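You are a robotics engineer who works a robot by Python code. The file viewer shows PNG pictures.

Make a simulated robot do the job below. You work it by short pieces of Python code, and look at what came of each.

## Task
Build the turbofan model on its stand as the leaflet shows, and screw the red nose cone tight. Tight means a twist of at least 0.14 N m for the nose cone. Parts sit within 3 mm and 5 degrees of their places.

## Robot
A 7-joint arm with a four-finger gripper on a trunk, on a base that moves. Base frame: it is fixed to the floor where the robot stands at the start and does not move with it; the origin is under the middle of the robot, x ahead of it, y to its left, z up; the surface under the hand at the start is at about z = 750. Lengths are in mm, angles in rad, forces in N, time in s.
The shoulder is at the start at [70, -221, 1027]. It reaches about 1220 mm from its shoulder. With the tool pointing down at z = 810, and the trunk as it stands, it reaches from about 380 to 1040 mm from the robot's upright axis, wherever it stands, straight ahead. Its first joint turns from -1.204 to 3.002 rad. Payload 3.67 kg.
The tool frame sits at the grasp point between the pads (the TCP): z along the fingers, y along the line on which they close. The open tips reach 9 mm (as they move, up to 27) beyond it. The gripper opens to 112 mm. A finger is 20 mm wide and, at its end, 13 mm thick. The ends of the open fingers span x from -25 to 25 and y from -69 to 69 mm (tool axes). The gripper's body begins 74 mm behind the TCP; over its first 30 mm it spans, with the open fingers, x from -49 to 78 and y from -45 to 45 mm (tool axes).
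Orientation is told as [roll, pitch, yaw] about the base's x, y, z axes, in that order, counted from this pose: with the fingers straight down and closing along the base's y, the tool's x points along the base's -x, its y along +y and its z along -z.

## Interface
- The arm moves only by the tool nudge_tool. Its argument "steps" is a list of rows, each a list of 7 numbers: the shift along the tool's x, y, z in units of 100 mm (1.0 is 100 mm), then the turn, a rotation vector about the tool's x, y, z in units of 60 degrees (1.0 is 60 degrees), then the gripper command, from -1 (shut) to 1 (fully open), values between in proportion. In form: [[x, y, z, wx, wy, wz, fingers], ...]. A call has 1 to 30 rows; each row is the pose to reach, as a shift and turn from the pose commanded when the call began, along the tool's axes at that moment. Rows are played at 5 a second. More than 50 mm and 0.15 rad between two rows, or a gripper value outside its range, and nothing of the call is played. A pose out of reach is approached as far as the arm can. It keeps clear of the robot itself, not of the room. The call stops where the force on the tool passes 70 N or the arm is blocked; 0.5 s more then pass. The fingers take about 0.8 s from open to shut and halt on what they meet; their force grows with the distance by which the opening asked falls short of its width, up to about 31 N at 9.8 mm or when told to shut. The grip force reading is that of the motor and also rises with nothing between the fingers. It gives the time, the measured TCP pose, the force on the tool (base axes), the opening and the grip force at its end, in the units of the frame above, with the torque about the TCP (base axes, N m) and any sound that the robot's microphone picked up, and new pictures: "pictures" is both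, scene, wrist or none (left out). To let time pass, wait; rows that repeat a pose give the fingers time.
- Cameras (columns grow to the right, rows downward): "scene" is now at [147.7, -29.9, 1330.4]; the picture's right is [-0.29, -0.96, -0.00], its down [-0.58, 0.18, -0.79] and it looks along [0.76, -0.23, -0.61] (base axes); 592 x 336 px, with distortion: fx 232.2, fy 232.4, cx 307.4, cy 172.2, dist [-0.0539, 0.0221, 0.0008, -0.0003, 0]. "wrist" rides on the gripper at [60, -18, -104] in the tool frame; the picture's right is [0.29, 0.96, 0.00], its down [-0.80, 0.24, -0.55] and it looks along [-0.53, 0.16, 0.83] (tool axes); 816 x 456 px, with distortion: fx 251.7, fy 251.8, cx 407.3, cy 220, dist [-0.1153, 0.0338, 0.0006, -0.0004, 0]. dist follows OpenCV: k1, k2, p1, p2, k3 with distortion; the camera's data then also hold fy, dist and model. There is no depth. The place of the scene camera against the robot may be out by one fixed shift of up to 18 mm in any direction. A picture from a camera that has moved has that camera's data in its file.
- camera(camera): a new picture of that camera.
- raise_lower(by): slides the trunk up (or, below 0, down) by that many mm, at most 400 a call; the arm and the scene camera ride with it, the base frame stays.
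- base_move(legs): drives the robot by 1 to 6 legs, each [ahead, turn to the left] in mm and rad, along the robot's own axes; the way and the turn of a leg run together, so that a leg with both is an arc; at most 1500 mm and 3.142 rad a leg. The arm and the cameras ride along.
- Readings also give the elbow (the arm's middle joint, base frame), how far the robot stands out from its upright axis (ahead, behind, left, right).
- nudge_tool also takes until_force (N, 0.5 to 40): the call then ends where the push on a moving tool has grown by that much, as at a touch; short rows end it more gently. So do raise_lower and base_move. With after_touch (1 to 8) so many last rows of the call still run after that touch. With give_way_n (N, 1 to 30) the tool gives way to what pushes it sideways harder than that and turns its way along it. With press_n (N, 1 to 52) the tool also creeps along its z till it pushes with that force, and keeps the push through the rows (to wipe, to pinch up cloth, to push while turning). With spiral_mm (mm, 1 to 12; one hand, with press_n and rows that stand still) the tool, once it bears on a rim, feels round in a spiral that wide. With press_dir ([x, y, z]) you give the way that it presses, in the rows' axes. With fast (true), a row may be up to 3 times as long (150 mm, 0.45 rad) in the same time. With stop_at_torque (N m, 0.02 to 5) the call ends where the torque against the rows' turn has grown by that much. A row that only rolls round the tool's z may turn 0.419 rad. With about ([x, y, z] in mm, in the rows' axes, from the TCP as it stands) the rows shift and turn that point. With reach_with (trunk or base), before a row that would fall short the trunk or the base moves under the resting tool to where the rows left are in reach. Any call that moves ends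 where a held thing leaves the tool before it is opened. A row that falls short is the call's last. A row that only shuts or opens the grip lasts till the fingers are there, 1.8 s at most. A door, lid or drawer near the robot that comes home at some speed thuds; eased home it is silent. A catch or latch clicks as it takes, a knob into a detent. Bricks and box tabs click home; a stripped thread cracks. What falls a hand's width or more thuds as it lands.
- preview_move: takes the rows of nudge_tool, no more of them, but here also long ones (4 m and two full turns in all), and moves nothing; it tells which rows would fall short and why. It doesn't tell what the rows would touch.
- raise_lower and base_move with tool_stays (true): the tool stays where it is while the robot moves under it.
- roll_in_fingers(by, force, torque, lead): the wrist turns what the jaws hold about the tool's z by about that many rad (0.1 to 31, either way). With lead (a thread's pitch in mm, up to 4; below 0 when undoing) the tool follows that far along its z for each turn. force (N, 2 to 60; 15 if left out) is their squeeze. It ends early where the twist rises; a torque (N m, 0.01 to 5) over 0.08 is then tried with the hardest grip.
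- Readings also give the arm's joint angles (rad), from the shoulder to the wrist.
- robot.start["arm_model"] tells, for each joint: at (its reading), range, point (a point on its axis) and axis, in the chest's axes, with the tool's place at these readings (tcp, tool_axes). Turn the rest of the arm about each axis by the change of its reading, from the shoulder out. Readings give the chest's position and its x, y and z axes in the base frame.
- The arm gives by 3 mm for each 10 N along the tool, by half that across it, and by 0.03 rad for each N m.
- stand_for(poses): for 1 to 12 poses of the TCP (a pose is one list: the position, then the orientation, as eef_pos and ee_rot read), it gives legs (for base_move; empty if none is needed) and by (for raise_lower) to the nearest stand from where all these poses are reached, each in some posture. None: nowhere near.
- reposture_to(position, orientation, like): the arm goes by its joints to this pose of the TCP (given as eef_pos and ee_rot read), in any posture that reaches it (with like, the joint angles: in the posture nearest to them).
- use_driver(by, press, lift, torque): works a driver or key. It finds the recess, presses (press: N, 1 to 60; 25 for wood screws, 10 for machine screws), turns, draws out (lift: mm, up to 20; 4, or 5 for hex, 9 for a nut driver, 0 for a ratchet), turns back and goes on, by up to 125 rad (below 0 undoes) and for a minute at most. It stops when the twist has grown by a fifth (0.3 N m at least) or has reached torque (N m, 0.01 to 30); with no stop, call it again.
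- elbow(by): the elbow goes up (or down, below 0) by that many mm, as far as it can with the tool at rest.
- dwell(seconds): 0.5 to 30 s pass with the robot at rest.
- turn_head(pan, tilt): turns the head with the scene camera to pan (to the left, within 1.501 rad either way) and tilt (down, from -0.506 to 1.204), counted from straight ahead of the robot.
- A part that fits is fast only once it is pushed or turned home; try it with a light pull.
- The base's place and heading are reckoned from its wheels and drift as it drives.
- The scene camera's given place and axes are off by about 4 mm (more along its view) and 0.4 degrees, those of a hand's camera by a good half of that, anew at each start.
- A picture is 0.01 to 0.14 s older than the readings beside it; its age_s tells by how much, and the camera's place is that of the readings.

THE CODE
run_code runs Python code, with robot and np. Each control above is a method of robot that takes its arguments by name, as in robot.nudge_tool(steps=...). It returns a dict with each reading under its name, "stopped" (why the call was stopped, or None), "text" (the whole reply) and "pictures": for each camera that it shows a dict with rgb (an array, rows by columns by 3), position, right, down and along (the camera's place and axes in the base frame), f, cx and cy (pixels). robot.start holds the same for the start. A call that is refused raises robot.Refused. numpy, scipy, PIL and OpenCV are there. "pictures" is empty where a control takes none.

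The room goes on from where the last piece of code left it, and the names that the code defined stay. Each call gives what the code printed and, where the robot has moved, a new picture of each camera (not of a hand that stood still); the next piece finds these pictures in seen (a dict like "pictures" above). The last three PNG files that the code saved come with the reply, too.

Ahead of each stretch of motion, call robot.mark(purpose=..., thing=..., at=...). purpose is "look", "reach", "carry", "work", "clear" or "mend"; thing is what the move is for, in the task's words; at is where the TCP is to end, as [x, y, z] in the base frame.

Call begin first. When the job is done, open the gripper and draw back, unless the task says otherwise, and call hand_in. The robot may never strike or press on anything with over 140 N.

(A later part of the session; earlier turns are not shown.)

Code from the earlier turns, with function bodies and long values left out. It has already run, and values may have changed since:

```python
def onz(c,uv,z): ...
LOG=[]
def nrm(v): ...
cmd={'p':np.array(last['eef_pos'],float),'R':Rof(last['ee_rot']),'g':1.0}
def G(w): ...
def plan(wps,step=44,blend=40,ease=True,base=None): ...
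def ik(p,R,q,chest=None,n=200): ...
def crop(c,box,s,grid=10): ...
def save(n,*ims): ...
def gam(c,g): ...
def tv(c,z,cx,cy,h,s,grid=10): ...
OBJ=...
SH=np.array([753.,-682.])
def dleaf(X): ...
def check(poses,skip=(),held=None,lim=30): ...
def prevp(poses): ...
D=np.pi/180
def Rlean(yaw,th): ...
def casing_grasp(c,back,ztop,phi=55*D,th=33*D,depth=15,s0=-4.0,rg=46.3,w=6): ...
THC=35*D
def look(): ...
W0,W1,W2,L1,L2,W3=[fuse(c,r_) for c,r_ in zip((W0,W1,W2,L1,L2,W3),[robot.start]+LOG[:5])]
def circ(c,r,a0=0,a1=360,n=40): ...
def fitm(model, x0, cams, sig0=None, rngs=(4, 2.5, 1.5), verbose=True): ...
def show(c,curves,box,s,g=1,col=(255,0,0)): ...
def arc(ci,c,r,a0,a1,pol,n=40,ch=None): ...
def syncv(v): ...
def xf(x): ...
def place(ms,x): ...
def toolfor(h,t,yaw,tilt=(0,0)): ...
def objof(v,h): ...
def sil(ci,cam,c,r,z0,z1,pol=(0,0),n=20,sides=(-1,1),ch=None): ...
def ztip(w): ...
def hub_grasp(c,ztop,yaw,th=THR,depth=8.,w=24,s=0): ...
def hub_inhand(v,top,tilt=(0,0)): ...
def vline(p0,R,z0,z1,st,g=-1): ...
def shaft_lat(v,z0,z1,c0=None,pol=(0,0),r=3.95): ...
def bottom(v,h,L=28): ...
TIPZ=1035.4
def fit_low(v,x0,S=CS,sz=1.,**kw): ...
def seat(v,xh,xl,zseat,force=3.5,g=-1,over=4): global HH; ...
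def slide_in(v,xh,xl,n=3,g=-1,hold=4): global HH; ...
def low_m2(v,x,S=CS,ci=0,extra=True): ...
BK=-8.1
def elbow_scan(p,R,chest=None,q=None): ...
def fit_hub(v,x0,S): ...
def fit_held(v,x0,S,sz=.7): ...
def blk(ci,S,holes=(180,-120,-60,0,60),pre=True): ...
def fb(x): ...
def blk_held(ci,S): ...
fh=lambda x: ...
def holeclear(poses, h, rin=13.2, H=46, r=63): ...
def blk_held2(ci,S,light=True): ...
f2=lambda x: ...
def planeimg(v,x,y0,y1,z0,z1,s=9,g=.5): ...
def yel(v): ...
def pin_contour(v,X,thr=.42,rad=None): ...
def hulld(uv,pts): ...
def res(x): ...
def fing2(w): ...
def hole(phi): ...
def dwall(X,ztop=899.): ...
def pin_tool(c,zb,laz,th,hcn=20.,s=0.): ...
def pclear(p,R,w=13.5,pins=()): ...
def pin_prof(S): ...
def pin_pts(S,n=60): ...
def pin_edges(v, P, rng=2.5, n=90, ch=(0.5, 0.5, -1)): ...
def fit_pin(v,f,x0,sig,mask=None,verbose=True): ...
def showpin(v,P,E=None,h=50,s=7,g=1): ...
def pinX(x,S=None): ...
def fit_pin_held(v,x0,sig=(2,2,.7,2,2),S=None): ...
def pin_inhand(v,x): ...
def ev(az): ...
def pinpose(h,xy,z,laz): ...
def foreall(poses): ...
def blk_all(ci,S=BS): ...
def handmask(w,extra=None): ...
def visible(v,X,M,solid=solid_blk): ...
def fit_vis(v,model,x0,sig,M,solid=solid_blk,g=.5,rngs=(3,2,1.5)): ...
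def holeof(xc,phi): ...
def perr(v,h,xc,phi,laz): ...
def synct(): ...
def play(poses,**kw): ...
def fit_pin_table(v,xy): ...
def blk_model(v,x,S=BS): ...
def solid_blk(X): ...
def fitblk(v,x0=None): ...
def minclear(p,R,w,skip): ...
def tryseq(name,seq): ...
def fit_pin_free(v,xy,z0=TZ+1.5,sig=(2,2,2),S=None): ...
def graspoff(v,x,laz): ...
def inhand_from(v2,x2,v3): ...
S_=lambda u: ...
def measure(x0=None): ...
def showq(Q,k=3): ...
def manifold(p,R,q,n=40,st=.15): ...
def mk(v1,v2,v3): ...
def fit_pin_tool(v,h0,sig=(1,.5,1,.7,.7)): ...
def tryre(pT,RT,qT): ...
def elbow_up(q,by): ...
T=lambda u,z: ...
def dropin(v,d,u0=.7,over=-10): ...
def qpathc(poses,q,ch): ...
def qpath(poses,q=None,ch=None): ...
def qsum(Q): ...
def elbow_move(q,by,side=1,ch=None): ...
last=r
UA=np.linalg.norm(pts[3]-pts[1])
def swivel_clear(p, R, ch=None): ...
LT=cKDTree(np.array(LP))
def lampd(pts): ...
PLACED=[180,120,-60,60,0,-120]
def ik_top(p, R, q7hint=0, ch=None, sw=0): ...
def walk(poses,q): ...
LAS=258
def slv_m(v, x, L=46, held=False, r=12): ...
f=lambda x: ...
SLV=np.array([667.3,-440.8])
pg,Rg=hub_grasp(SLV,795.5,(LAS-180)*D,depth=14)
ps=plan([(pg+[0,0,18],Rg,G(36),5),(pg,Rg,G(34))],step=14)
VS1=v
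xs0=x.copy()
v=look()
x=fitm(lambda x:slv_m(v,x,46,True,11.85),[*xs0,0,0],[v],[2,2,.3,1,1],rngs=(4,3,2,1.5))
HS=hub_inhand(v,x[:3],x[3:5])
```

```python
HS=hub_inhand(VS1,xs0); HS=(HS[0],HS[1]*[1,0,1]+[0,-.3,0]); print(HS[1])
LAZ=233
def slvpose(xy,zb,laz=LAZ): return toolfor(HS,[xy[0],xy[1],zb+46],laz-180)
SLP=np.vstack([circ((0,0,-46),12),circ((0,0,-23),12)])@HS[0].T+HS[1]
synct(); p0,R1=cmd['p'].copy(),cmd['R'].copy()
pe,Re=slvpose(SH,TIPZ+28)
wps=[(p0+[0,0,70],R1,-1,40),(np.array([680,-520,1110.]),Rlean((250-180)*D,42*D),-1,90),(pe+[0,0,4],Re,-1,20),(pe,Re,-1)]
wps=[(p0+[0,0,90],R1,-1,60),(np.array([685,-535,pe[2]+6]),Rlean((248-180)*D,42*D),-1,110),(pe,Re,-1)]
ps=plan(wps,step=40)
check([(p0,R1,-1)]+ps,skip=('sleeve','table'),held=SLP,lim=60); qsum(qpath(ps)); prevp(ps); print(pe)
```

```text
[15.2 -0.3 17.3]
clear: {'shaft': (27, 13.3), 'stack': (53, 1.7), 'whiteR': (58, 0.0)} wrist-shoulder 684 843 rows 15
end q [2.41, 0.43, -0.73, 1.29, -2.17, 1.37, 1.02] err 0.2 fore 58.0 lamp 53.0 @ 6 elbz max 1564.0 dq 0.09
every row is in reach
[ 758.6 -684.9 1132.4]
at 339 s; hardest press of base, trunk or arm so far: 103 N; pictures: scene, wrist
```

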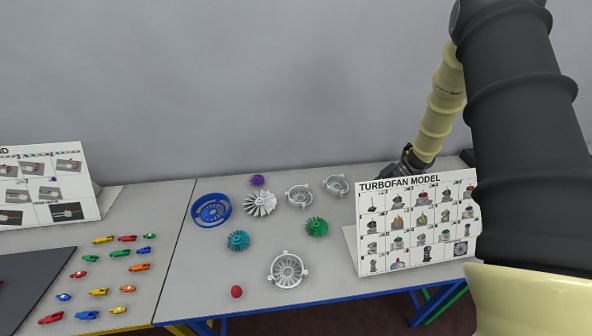

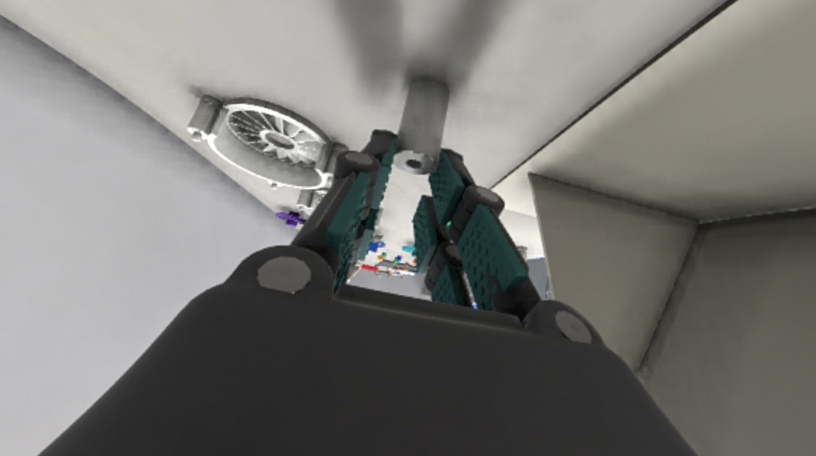

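```python
def lampworst(poses,dz=0,ch=None):
    ch=np.array(last['chest position'])+[0,0,dz] if ch is None else ch; S_=ch+[70,-221.5,0]; out=[]
    for p,R,g in poses:
        W=p-R[:,2]*221.5; d=W-S_; L_=np.linalg.norm(d); n=d/L_; FA=481.
        a=(UA**2-FA**2+L_**2)/(2*L_); h=np.sqrt(max(UA**2-a*a,0)); up=nrm(np.array([0,0,1.])-n*n[2]); lf=np.cross(up,n)
        best=1e9
        for s in range(-60,61,10):
            E=S_+n*a+h*(np.cos(s*D)*up+np.sin(s*D)*lf); best=min(best,LT.query(np.vstack([np.linspace(S_,E,12),np.linspace(E,W,12)]))[0].min()-72)
        out.append(round(best))
    return out
print(UA,lampworst(ps),lampworst(ps,30))
print([round(l['chest position'][2],1) for l in LOG[-30:]])
```

```text
521.2895064774789 [143, 117, 96, 78, 65, 56, 51, 46, 46, 50, 59, 72, 86, 92] [136, 107, 84, 65, 49, 38, 32, 26, 26, 30, 39, 52, 67, 74]
[1243.7, 1245.7, 1245.7, 1245.2, 1246.2, 1245.6, 1245.5, 1245.4, 1245.5, 1245.4, 1245.5, 1245.4, 1345.5, 1345.9, 1345.3, 1284.9, 1286.5, 1283.8, 1199.8, 1176.8, 1175.3, 1174.9, 1174.9, 1175.8, 1176.2, 1176.3, 1175.7, 1174.5, 1175.1, 1175.1]
at 339 s; hardest press of base, trunk or arm so far: 103 N; pictures: none, as the robot has not moved
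```

```python
robot.mark(purpose='carry',thing='white sleeve',at=pe.tolist())
r=play(ps); OBJ.pop('sleeve',None)
v=look(); VS3=v
xo=objof(v,HS); print(xo)
x=fitm(lambda x:slv_m(v,x,46,True,11.85),[*xo[:3],*xo[4:]],[v],[1,1,.3,3,3],rngs=(4,3,2,1.5))
c,dv=shaft_lat(v,TIPZ-45,TIPZ-14)
save('a.png',show(v,[m[1] for m in slv_m(v,x,46,True,11.85)]+[m[1] for m in sil(0,v,c,3.95,TIPZ-60,TIPZ)]+[circ((*c,TIPZ),3.5)],(350,0,500,200),6,1))
```

```text
t 342.3 pos [757.7, -686.3, 1134.4] F [0.1, 0.0, 0.2] mF None T [0.0, -0.02, -0.02] w 23.5 gf 30.8 q7 1.016 elbz 1500.1 
    {'hardest press of base, trunk or arm so far': '103 N', 'stops so far': 3}
[ 757.8 -686.3 1111.6   53.1    0.3   -0.3]
fit [760.44, -682.08, 1108.51, 4.76, -3.47] sd [0.26, 0.42, 0.27, 0.4, 0.29] med res 0.26 n [24, 10, 7, 18, 20]
shaft lateral -0.6 r 3.76 -> [ 759.6 -685.1] view dir [0.48, 0.88]
at 342 s; hardest press of base, trunk or arm so far: 103 N; pictures: scene, wrist, a.png
```

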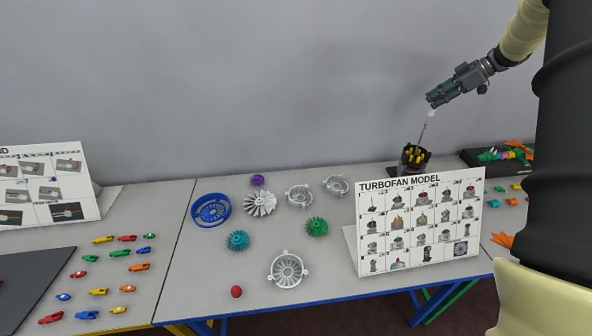

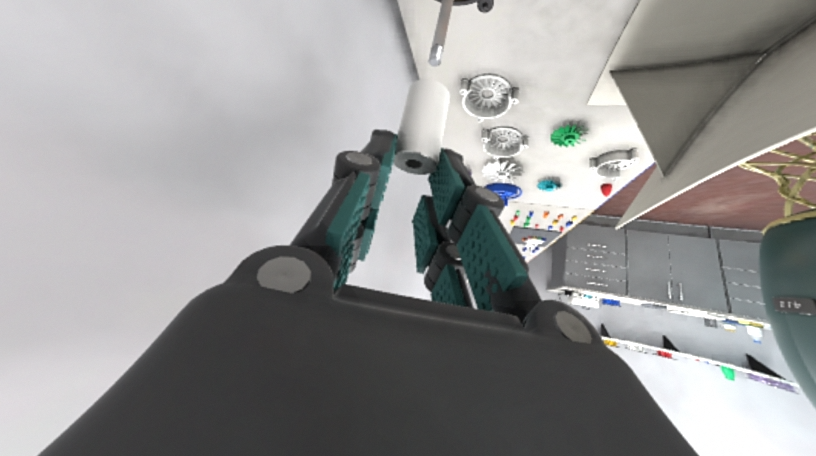

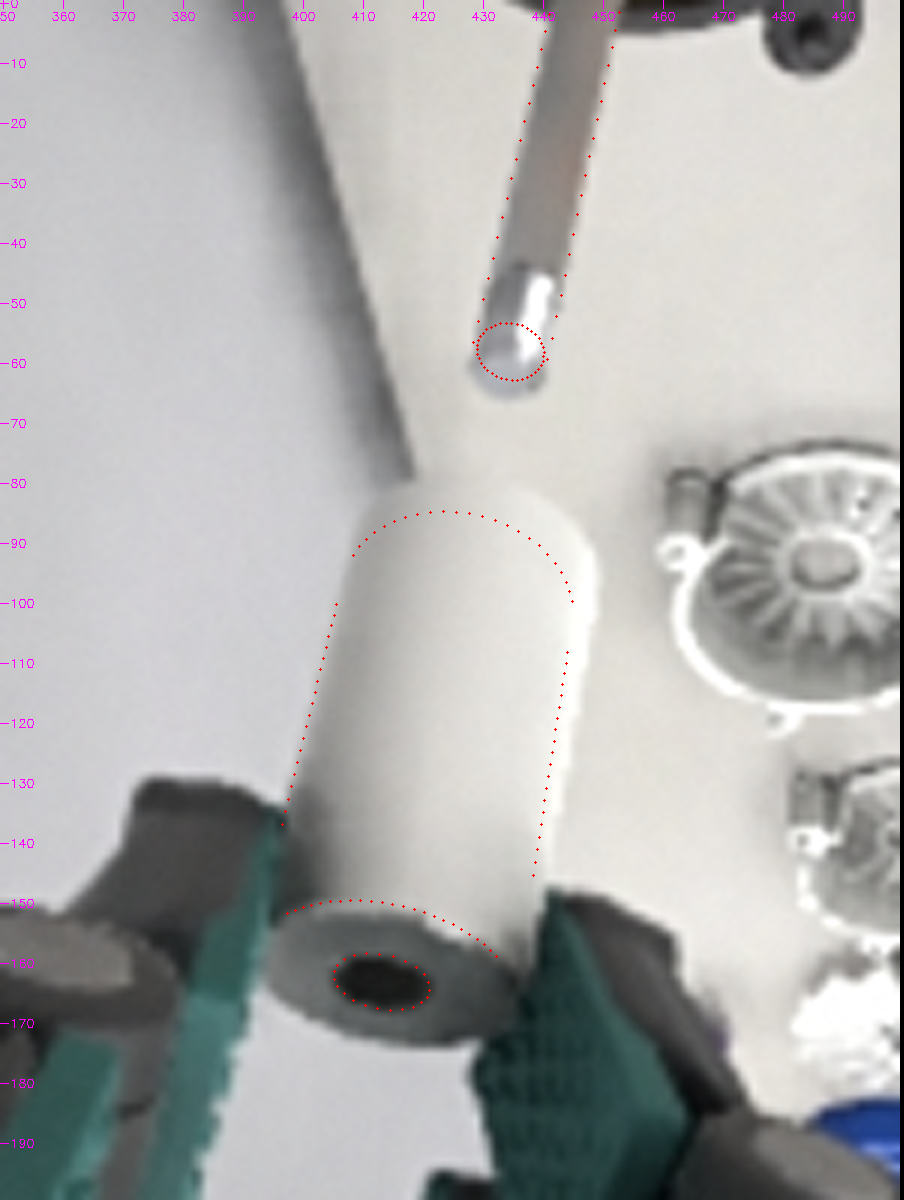

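```python
def slv_m2(v,x,L=46,r=11.85):
    az=np.arctan2(*(v['position'][:2]-x[:2])[::-1])/D
    o=[arc(0,(0,0,0),4.35,0,360,1,24),arc(0,(0,0,0),r-.1,az-50,az+50,1,24),arc(0,(0,0,-L),r,az-70,az+70,0,24)]
    cam=dict(position=xf([*x[:3],0,x[3],x[4]])[0].T@(v['position']-x[:3]))
    o+=sil(0,cam,(0,0),r,-L+4,-14,(-1,1))
    return place(o,[*x[:3],0,x[3],x[4]])
x=fitm(lambda x:slv_m2(v,x),[*xo[:3],*xo[4:]],[v],[1,1,.3,3,3],rngs=(2,1.5))
tp_=fitm(lambda x:[arc(0,(x[0],x[1],TIPZ),3.8,-30,150,1,20)],[760,-683],[v],[3,3],rngs=(3,2,1.5))
print(onz(v,(434.2,61),TIPZ),bottom(v,HS,46))
save('a.png',show(v,[m[1] for m in slv_m2(v,np.r_[xo[:3],xo[4:]])]+[circ((*tp_,TIPZ),3.8)],(380,30,470,180),7,2),show(v,[m[1] for m in slv_m2(v,x)],(380,30,470,180),7,2))
```

```text
fit [758.14, -685.74, 1110.98, 0.64, -0.37] sd [0.27, 0.43, 0.3, 0.3, 0.23] med res 0.25 n [24, 20, 18, 1, 2]
fit [760.68, -683.01] sd [0.1, 0.11] med res 0.05 n [20]
[ 760.5 -683.2 1035.4] [ 758.  -686.1 1065.6]
at 342 s; hardest press of base, trunk or arm so far: 103 N; pictures: a.png
```

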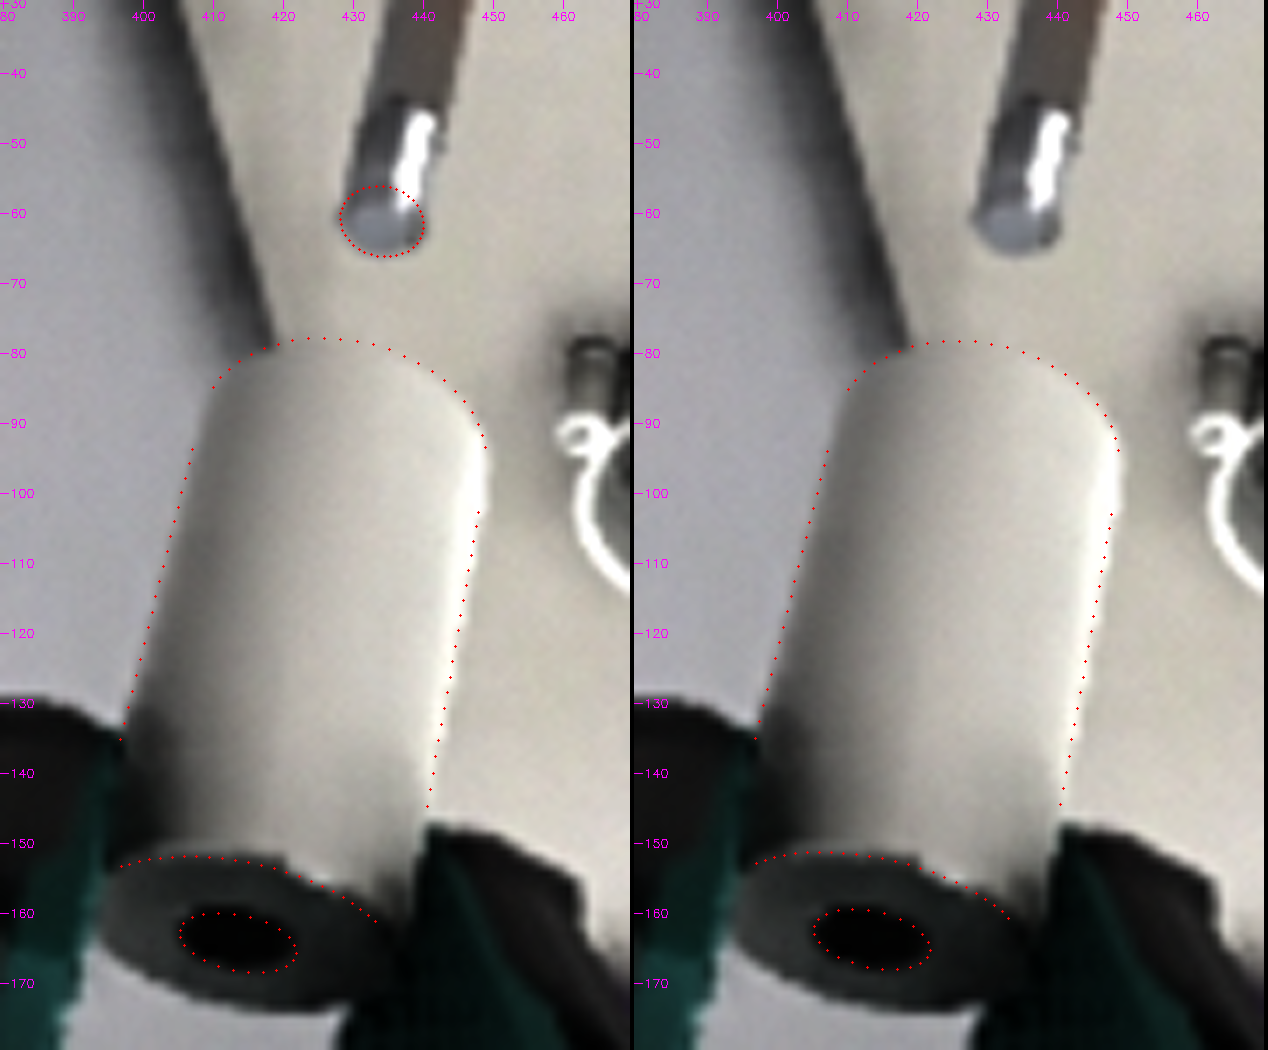

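```python
syncv(v); b=bottom(v,HS,46)
p1=cmd['p']+np.r_[2.0,2.1,TIPZ+5-b[2]]; R1=cmd['R'].copy()
robot.mark(purpose='carry',thing='white sleeve',at=[760,-684,922])
r=play(plan([(p1+[0,0,10],R1,-1,4),(p1,R1,-1)],step=9))
v=look(); b=bottom(v,HS,46); c,dv=shaft_lat(v,TIPZ-60,TIPZ-20,c0=(760.2,-683.8),r=3.8); t=np.array([-dv[1],dv[0]])
print(b,'lat',(b[:2]-c)@t,'along',(b[:2]-c)@dv)
xo=objof(v,HS)
save('a.png',show(v,[m[1] for m in slv_m2(v,np.r_[xo[:3],xo[4:]])]+[m[1] for m in sil(0,v,b[:2],3.8,TIPZ-70,TIPZ-5)],(380,0,470,150),7,1.5))
```

```text
t 343.7 pos [758.5, -684.0, 1105.7] F [-0.8, 0.0, 0.4] mF None T [-0.04, 0.02, 0.0] w 23.5 gf 31.1 q7 0.991 elbz 1493.1 
    {'hardest press of base, trunk or arm so far': '103 N', 'stops so far': 3}
shaft lateral 1.12 r 3.83 -> [ 759.2 -683.3] view dir [0.49, 0.87]
[ 759.3 -683.3 1037.4] lat -0.07925191260355166 along -0.01204876556154883
at 344 s; hardest press of base, trunk or arm so far: 103 N; pictures: scene, wrist, a.png
```

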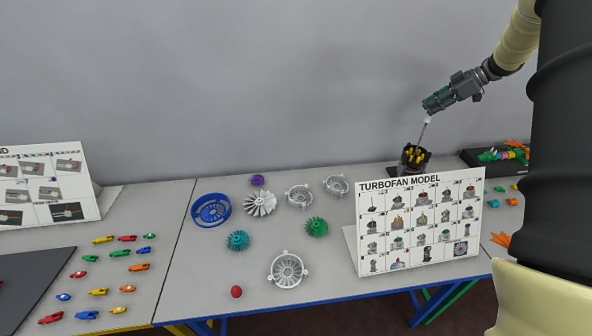

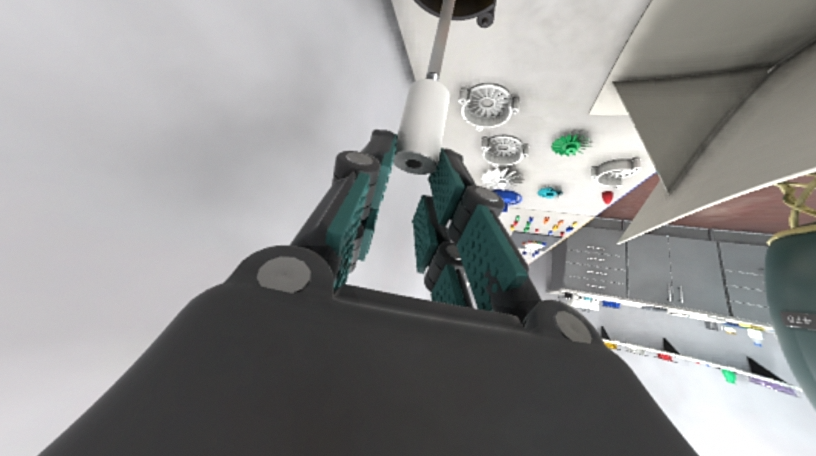

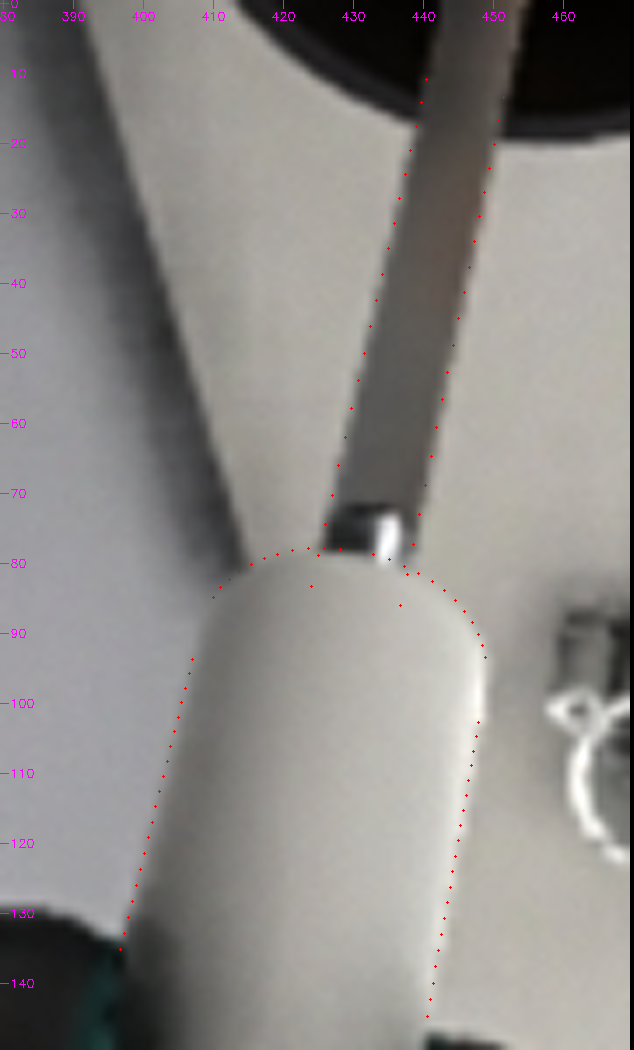

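```python
p1,R1=cmd['p'].copy(),cmd['R'].copy()
robot.mark(purpose='carry',thing='white sleeve',at=[760,-684,922])
r=play(vline(p1,R1,0,-14,2),until_force=2.0)
v=look(); print(bottom(v,HS,46))
xo=objof(v,HS)
save('a.png',show(v,[m[1] for m in slv_m2(v,np.r_[xo[:3],xo[4:]])],(380,0,470,180),6,1.5))
```

```text
t 345.5 pos [759.2, -684.6, 1093.6] F [0.2, -0.7, 1.0] mF None T [0.01, -0.02, -0.02] w 23.5 gf 30.9 q7 0.974 elbz 1485.0 
    {'hardest press of base, trunk or arm so far': '103 N', 'stops so far': 3}
[ 759.7 -683.7 1024.5]
at 346 s; hardest press of base, trunk or arm so far: 103 N; pictures: scene, wrist, a.png
```

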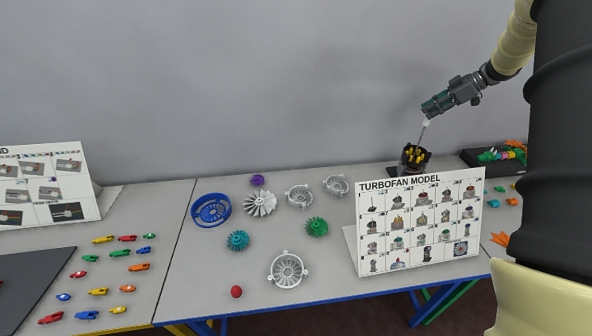

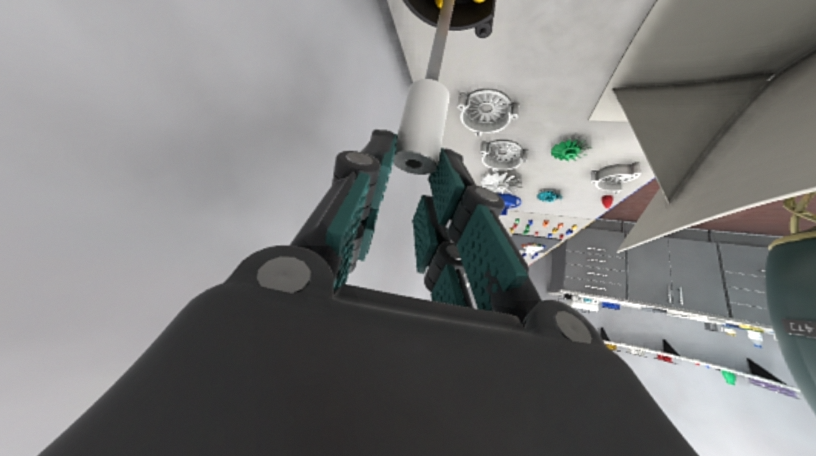

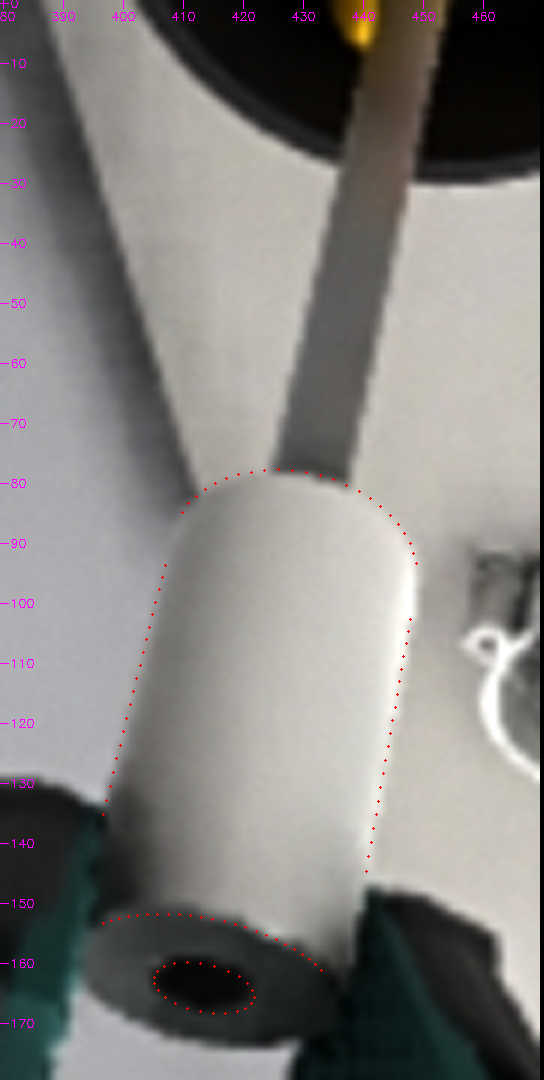

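```python
p1,R1=cmd['p'].copy(),cmd['R'].copy()
robot.mark(purpose='carry',thing='white sleeve',at=[760,-684,922])
r=play(vline(p1,R1,1024.5,1000,8,G(20))+vline(p1+[0,.2,1000-1024.5],R1,1000,885,14,G(20))+vline(p1+[0,.4,885-1024.5],R1,885,876,5,G(20)))
v=look(); print(bottom(v,HS,46)); xo=objof(v,HS)
c,dv=shaft_lat(v,xo[2]+12,xo[2]+50,c0=(759.7,-683.7),r=3.8)
print(pclear(v['tp']-[0,0,23],v['tR'],24,PLACED))
save('a.png',show(v,[m[1] for m in slv_m2(v,np.r_[xo[:3],xo[4:]])],(320,0,540,240),4,.7))
```

```text
t 349.0 pos [756.9, -683.7, 942.9] F [-1.1, -0.3, -0.9] mF None T [0.04, -0.01, 0.02] w 22.6 gf 7.4 q7 0.84 elbz 1409.9 
    {'hardest press of base, trunk or arm so far': '103 N', 'stops so far': 3}
[ 758.3 -684.4  875.1]
shaft lateral 0.84 r 3.95 -> [ 759.  -683.3] view dir [0.49, 0.87]
{'wall': 15.9, 'shF': 6.4, 'shB': 10.1, 'floor': 17.5, 'leaf': 147.1, 'room': 94.1, 'pin180': 3.1, 'pin120': 5.9, 'pin-60': 4.3, 'pin60': 16.8, 'pin0': 6.8, 'pin-120': 17.4}
at 349 s; hardest press of base, trunk or arm so far: 103 N; pictures: scene, wrist, a.png
```

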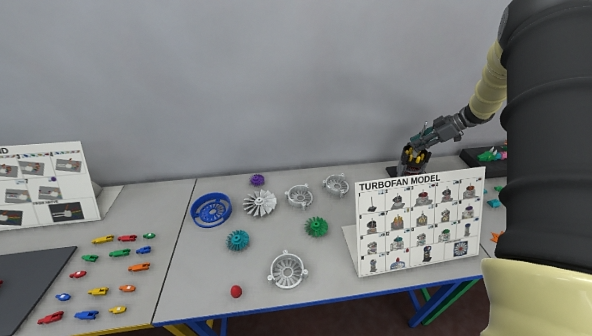

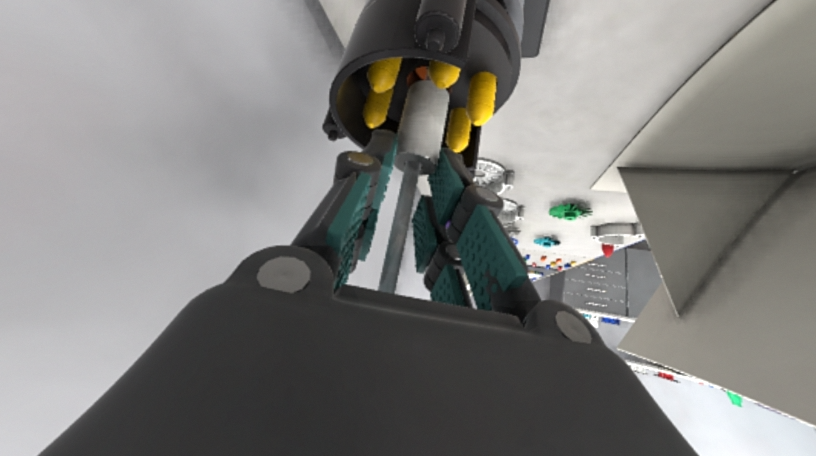

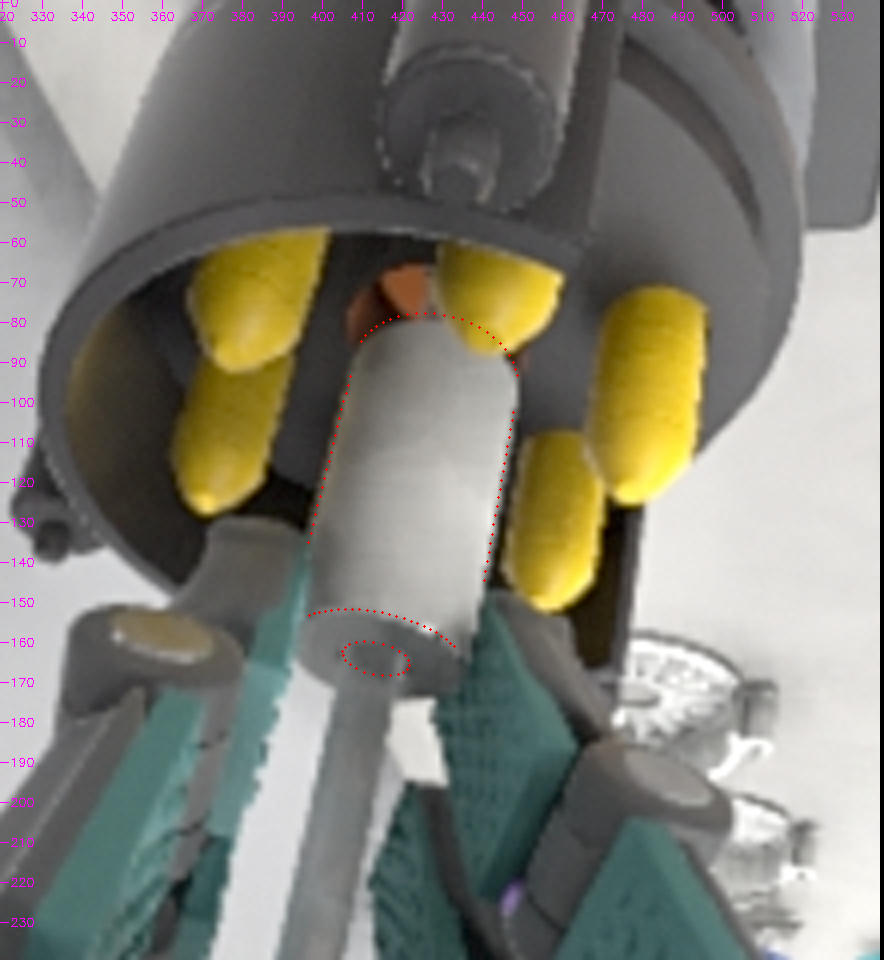

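```python
p1,R1=cmd['p'].copy(),cmd['R'].copy()
robot.mark(purpose='carry',thing='white sleeve',at=[759,-683,921])
r=play(vline(p1,R1,875,849,2.6,G(20)),until_force=3.0)
v=look(); print(bottom(v,HS,46)); xo=objof(v,HS)
save('a.png',show(v,[m[1] for m in slv_m2(v,np.r_[xo[:3],xo[4:]])],(300,20,540,260),4,.7))
```

```text
t 351.6 pos [758.2, -683.4, 921.8] F [0.8, -0.6, 0.7] mF None T [-0.04, -0.01, -0.04] w 22.6 gf 7.1 q7 0.819 elbz 1397.3 STOP stopped in row 10: the force on the tool changed by as much as was asked; the commanded pose now lies on the r
    {'hardest press of base, trunk or arm so far': '103 N', 'stops so far': 3}
[ 758.2 -683.1  853.2]
at 352 s; hardest press of base, trunk or arm so far: 103 N; pictures: scene, wrist, a.png
```

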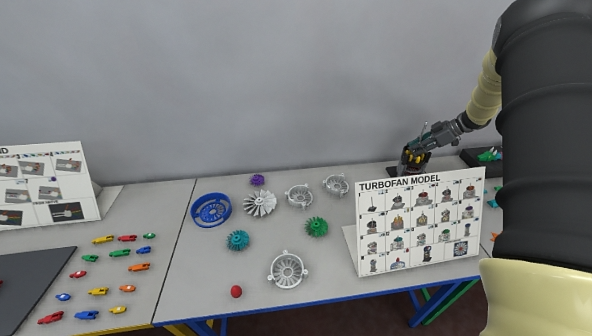

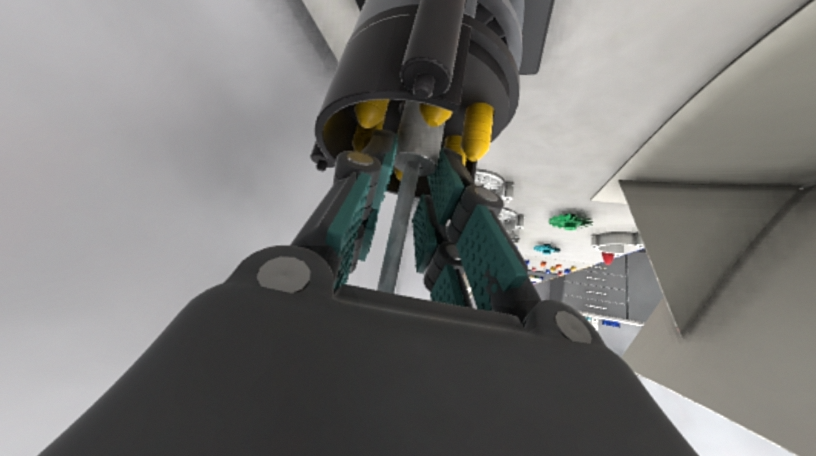

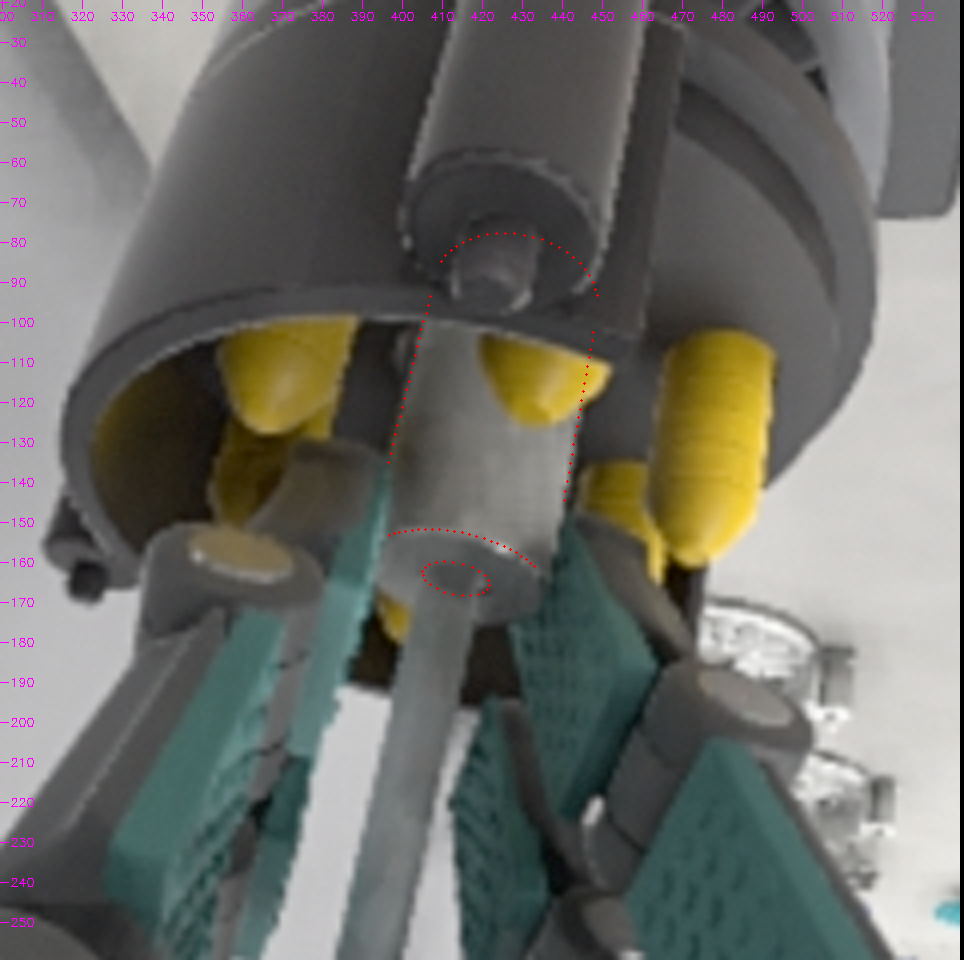

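```python
print(type(L1),[k for k in L1.keys()] if isinstance(L1,dict) else None)
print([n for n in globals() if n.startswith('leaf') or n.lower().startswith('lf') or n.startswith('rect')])
save('a.png',crop(L1,(0,0,L1['rgb'].shape[1],L1['rgb'].shape[0]),2,0))
save('b.png',crop(L2,(0,0,L2['rgb'].shape[1],L2['rgb'].shape[0]),2,0))
import os; print(sorted(os.listdir('.')))
```

```text
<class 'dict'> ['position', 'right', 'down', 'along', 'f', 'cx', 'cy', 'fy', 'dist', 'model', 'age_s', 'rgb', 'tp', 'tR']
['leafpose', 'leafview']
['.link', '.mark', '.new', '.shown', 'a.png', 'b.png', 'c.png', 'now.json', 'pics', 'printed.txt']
at 352 s; hardest press of base, trunk or arm so far: 103 N; pictures: a.png, b.png
```

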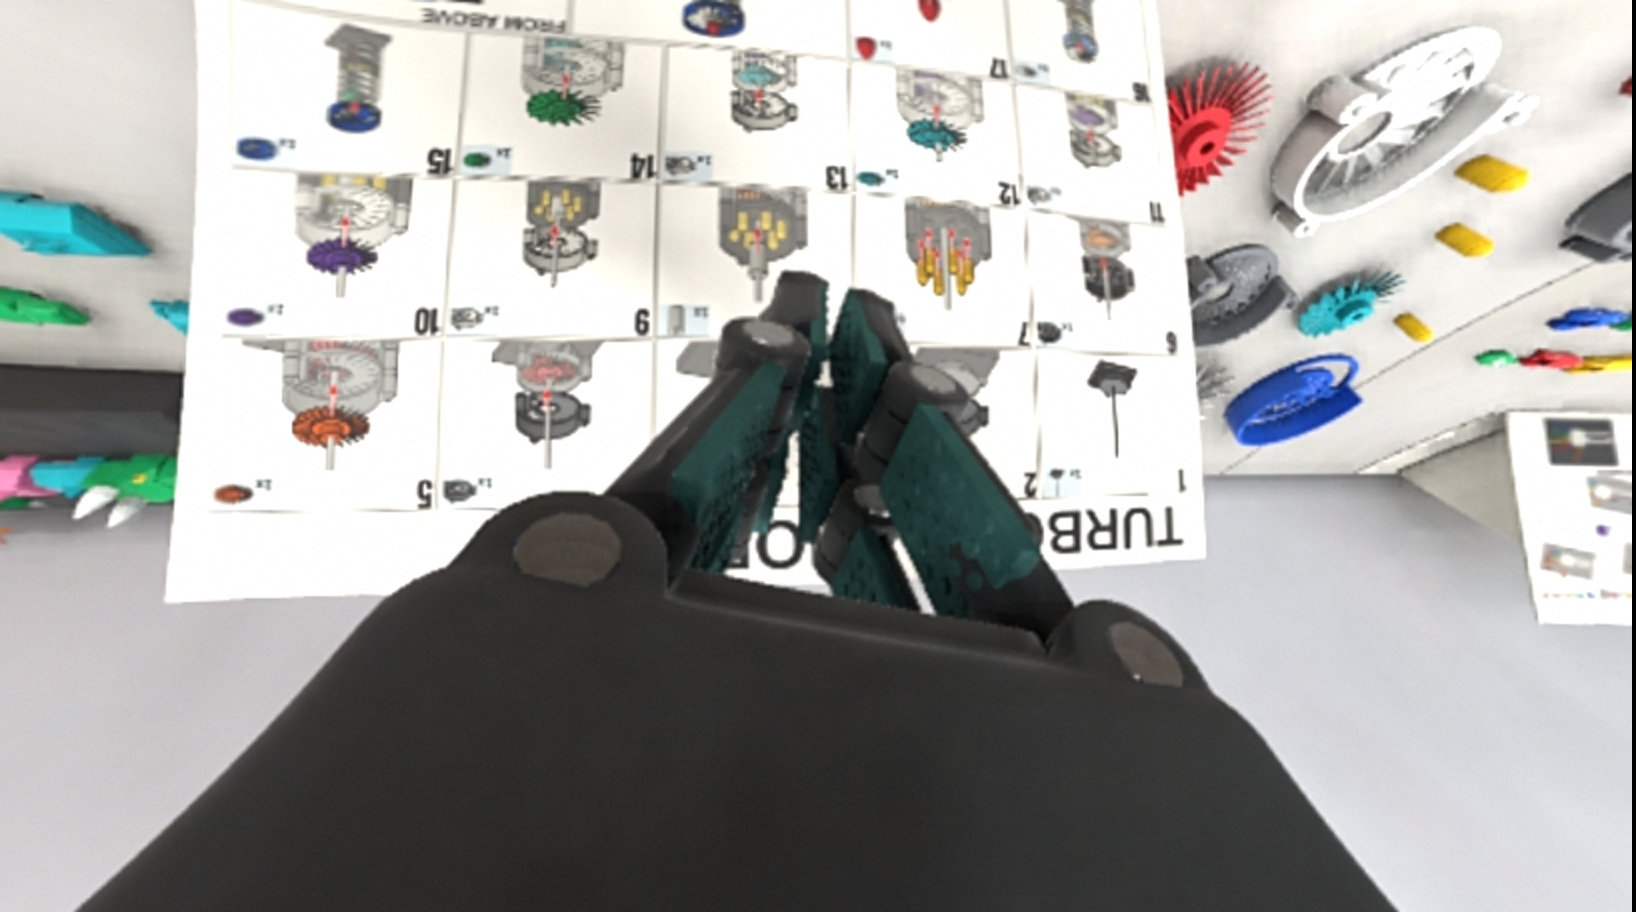

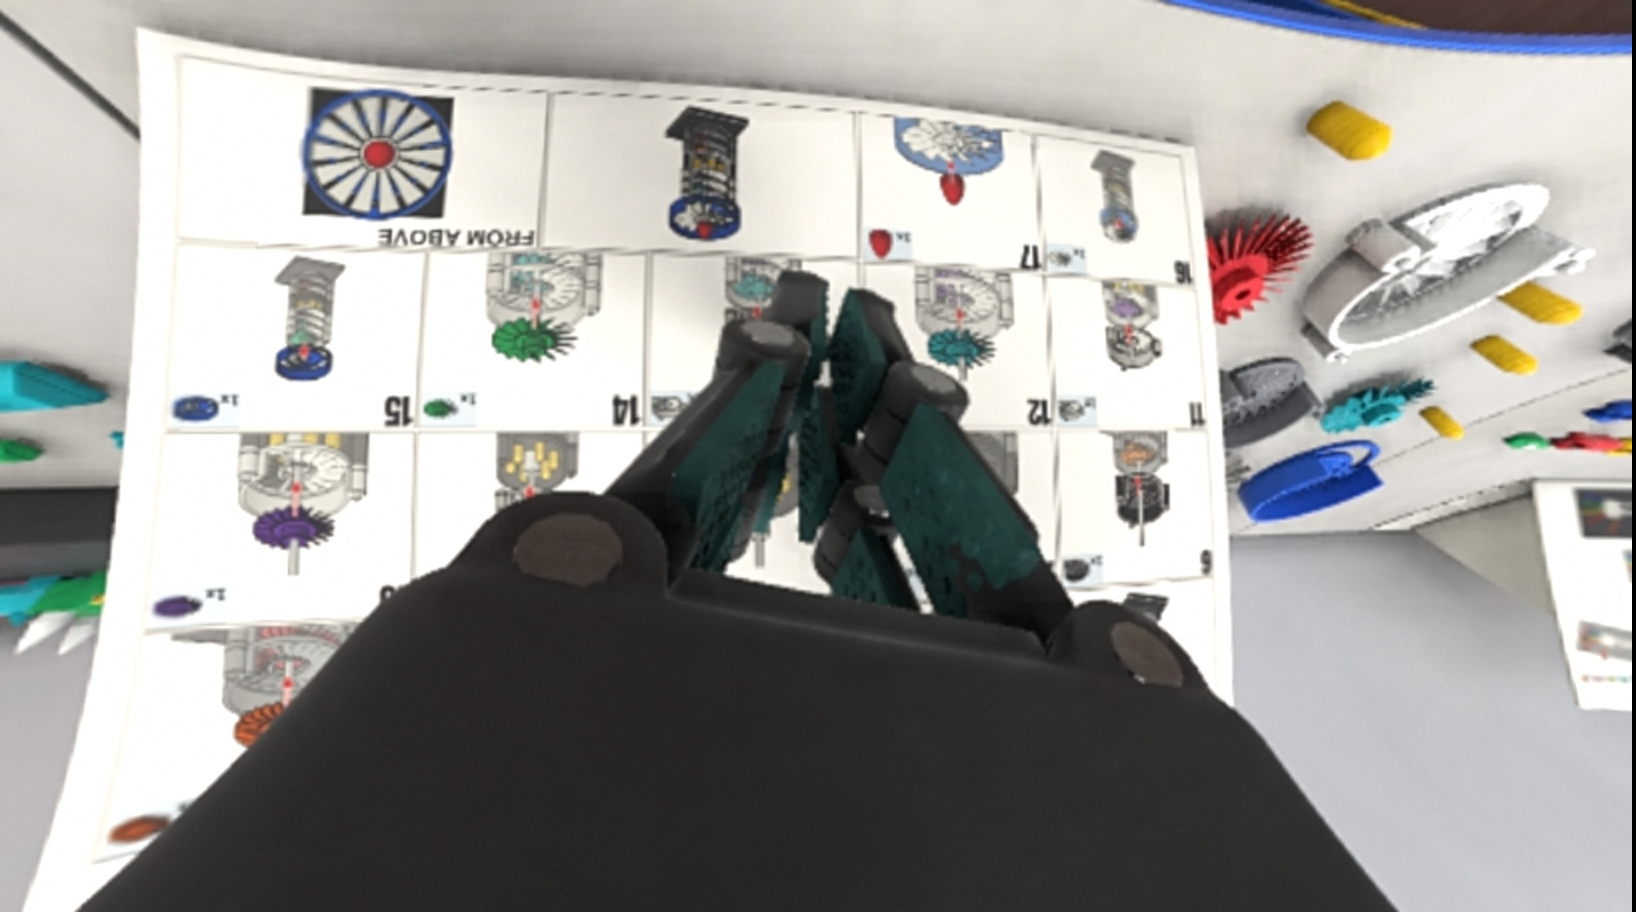

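```python
WH={'whiteL':((489.5,-74.5),-6),'whiteM':((773,-196),68),'whiteR':((790,-365),62)}
save('a.png',tv(gam(W0,2),757,489.5,-74.5,70,3.5),tv(gam(W0,2),757,773,-196,70,3.5),tv(gam(W2,2),757,790,-365,70,3.5))
def cgrasp(c,back,ztop,side=1,lean=1,th=THC,rg=46.5,phi=55,depth=15,s0=-4.0):
    az=(back+side*phi)*D; er=np.array([np.cos(az),np.sin(az),0]); et=lean*np.array([-np.sin(az),np.cos(az),0])
    R=Rlean(az-lean*np.pi/2,th); corner=np.array([c[0],c[1],ztop-depth])+er*rg-et*s0
    return corner-R@np.array([25,0,ztip(6)]),R
print(cgrasp(SH,BK,929)[0],casing_grasp(SH,BK*D,929,th=THC,rg=46.5)[0])
def wristq(p,R,ch,sw=0):
    # joints with the elbow near the top: try several seeds
    out={}
    for q0 in ([1.7,0.1,-0.3,1.4,0,-.8,0],[1.7,0.1,-0.3,1.4,-2,1,1],[1.7,0.1,-0.3,1.4,0,-.8,2],[1.7,0.1,-0.3,1.4,0,-.8,-2],[1.7,0.1,-0.3,1.4,0,.8,0]):
        q,er,pts=ik(p,R,q0,ch)
        if er<1: out[tuple(q[4:].round(0))]=(q.round(2).tolist(),round(dleaf(np.linspace(pts[3],pts[5],40)).min()-43))
    return list(out.values())
for chz in (1176,1060):
  ch=np.array([1,-1.6,chz])
  for side,lean in((1,1),(-1,-1)):
    print('--',chz,side,lean)
    for k,(c,bk) in list(WH.items())+[('stand',(SH,BK))]:
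        p,R=cgrasp(c,bk,780.5 if k!='stand' else 929,side,lean)
        print(k,minclear(p,R,22,(k,'stack')),swivel_clear(p,R,ch),round(np.linalg.norm(p-R[:,2]*222-ch-[70,-221,0])),wristq(p,R,ch)[:2])
```

```text
[ 792.  -651.9  949.7] [ 792.  -651.9  949.7]
-- 1176 1 1
whiteL ('cone', 29, 17) [133, 223, 287, 300, 300, 300] 483 [([2.29, -0.4, 0.46, 2.28, 1.28, 0.73, 0.05], 300)]
whiteM ('fan', 27, 17) [5, 25, 43, 58, 68, 74] 603 [([2.16, 0.28, 0.2, 2.0, -0.31, 0.3, -0.45], 44), ([2.18, -0.1, -0.08, 2.0, -0.86, 0.55, 0.39], 63)]
whiteR ('whiteM', 31, 17) [9, 32, 44, 49, 50, 45] 637 [([2.19, 0.57, 0.13, 1.91, -0.38, 0.16, -0.57], 41), ([2.17, 0.15, -0.2, 1.91, -1.1, 0.52, 0.47], 50)]
stand ('shaft', 1, 165) [129, 149, 159, 162, 163, 163] 717 [([2.32, 0.24, -0.47, 1.7, 0.13, -0.03, 0.2], 163), ([2.39, 0.38, -0.34, 1.7, -1.45, -0.17, 1.64], 162)]
-- 1176 -1 -1
whiteL ('leaf', 71, 17) [90, 99, 115, 115, 115, 115] 386 [([2.21, -0.23, 0.03, 2.5, -0.33, 0.93, 0.01], 115), ([1.89, 0.74, 0.62, 2.5, 0.32, 0.93, -1.38], 91)]
whiteM ('whiteR', 36, 17) [93, 135, 155, 162, 166, 166] 804 [([1.99, 0.32, 0.23, 1.43, 0.31, -0.83, -2.19], 155), ([1.99, -0.04, -0.22, 1.43, -2.18, 1.07, 0.57], 165)]
whiteR ('wall', 13, 17) [75, 121, 150, 164, 164, 148] 845 [([1.97, 0.48, 0.13, 1.28, 0.29, -0.98, -2.24], 152), ([1.93, 0.15, -0.34, 1.28, -2.23, 1.18, 0.56], 165)]
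stand ('shaft', 1, 165) [121, 139, 151, 157, 160, 160] 820 [([2.48, 1.06, 0.03, 1.37, -0.34, -0.63, -1.09], 135), ([2.24, 0.48, -0.63, 1.37, -2.01, 0.91, 1.17], 159)]
-- 1060 1 1
whiteL ('cone', 29, 17) [110, 207, 277, 300, 300, 300] 449 [([2.62, -0.4, 0.53, 2.36, 1.57, 0.56, -0.24], 300), ([2.62, -0.4, 0.53, 2.36, -1.58, -0.56, 2.91], 300)]
whiteM ('fan', 27, 17) [-7, 12, 33, 51, 64, 72] 576 [([2.38, 0.29, 0.2, 2.06, -0.26, 0.15, -0.45], 33), ([2.4, -0.1, -0.07, 2.06, -1.12, 0.47, 0.67], 56)]
whiteR ('whiteM', 31, 17) [-6, 19, 32, 37, 38, 32] 612 [([2.42, 0.55, 0.08, 1.98, -0.32, 0.03, -0.57], 28), ([2.29, -0.14, -0.44, 1.98, -1.3, 0.76, 0.88], 37)]
stand ('shaft', 1, 165) [112, 136, 149, 155, 157, 155] 719 [([2.47, 0.18, -0.52, 1.69, 0.1, -0.19, 0.2], 157), ([2.25, -0.09, -0.85, 1.69, -1.84, 0.47, 2.42], 156)]
-- 1060 -1 -1
whiteL ('leaf', 71, 17) [96, 110, 115, 115, 115, 115] 343 []
whiteM ('whiteR', 36, 17) [61, 107, 130, 138, 145, 151] 784 [([2.17, 0.3, 0.18, 1.49, 0.32, -0.93, -2.13], 132), ([2.13, -0.17, -0.38, 1.49, -2.08, 1.26, 0.57], 146)]
whiteR ('wall', 13, 17) [43, 92, 123, 138, 137, 119] 827 [([2.16, 0.45, 0.06, 1.35, 0.29, -1.06, -2.18], 126), ([2.05, 0.02, -0.52, 1.35, -2.13, 1.35, 0.55], 134)]
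stand ('shaft', 1, 165) [104, 124, 138, 147, 151, 151] 822 [([2.66, 0.97, -0.07, 1.37, -0.29, -0.75, -1.04], 120), ([2.38, 0.42, -0.7, 1.37, -2.13, 0.99, 1.31], 150)]
at 352 s; hardest press of base, trunk or arm so far: 103 N; pictures: a.png
```

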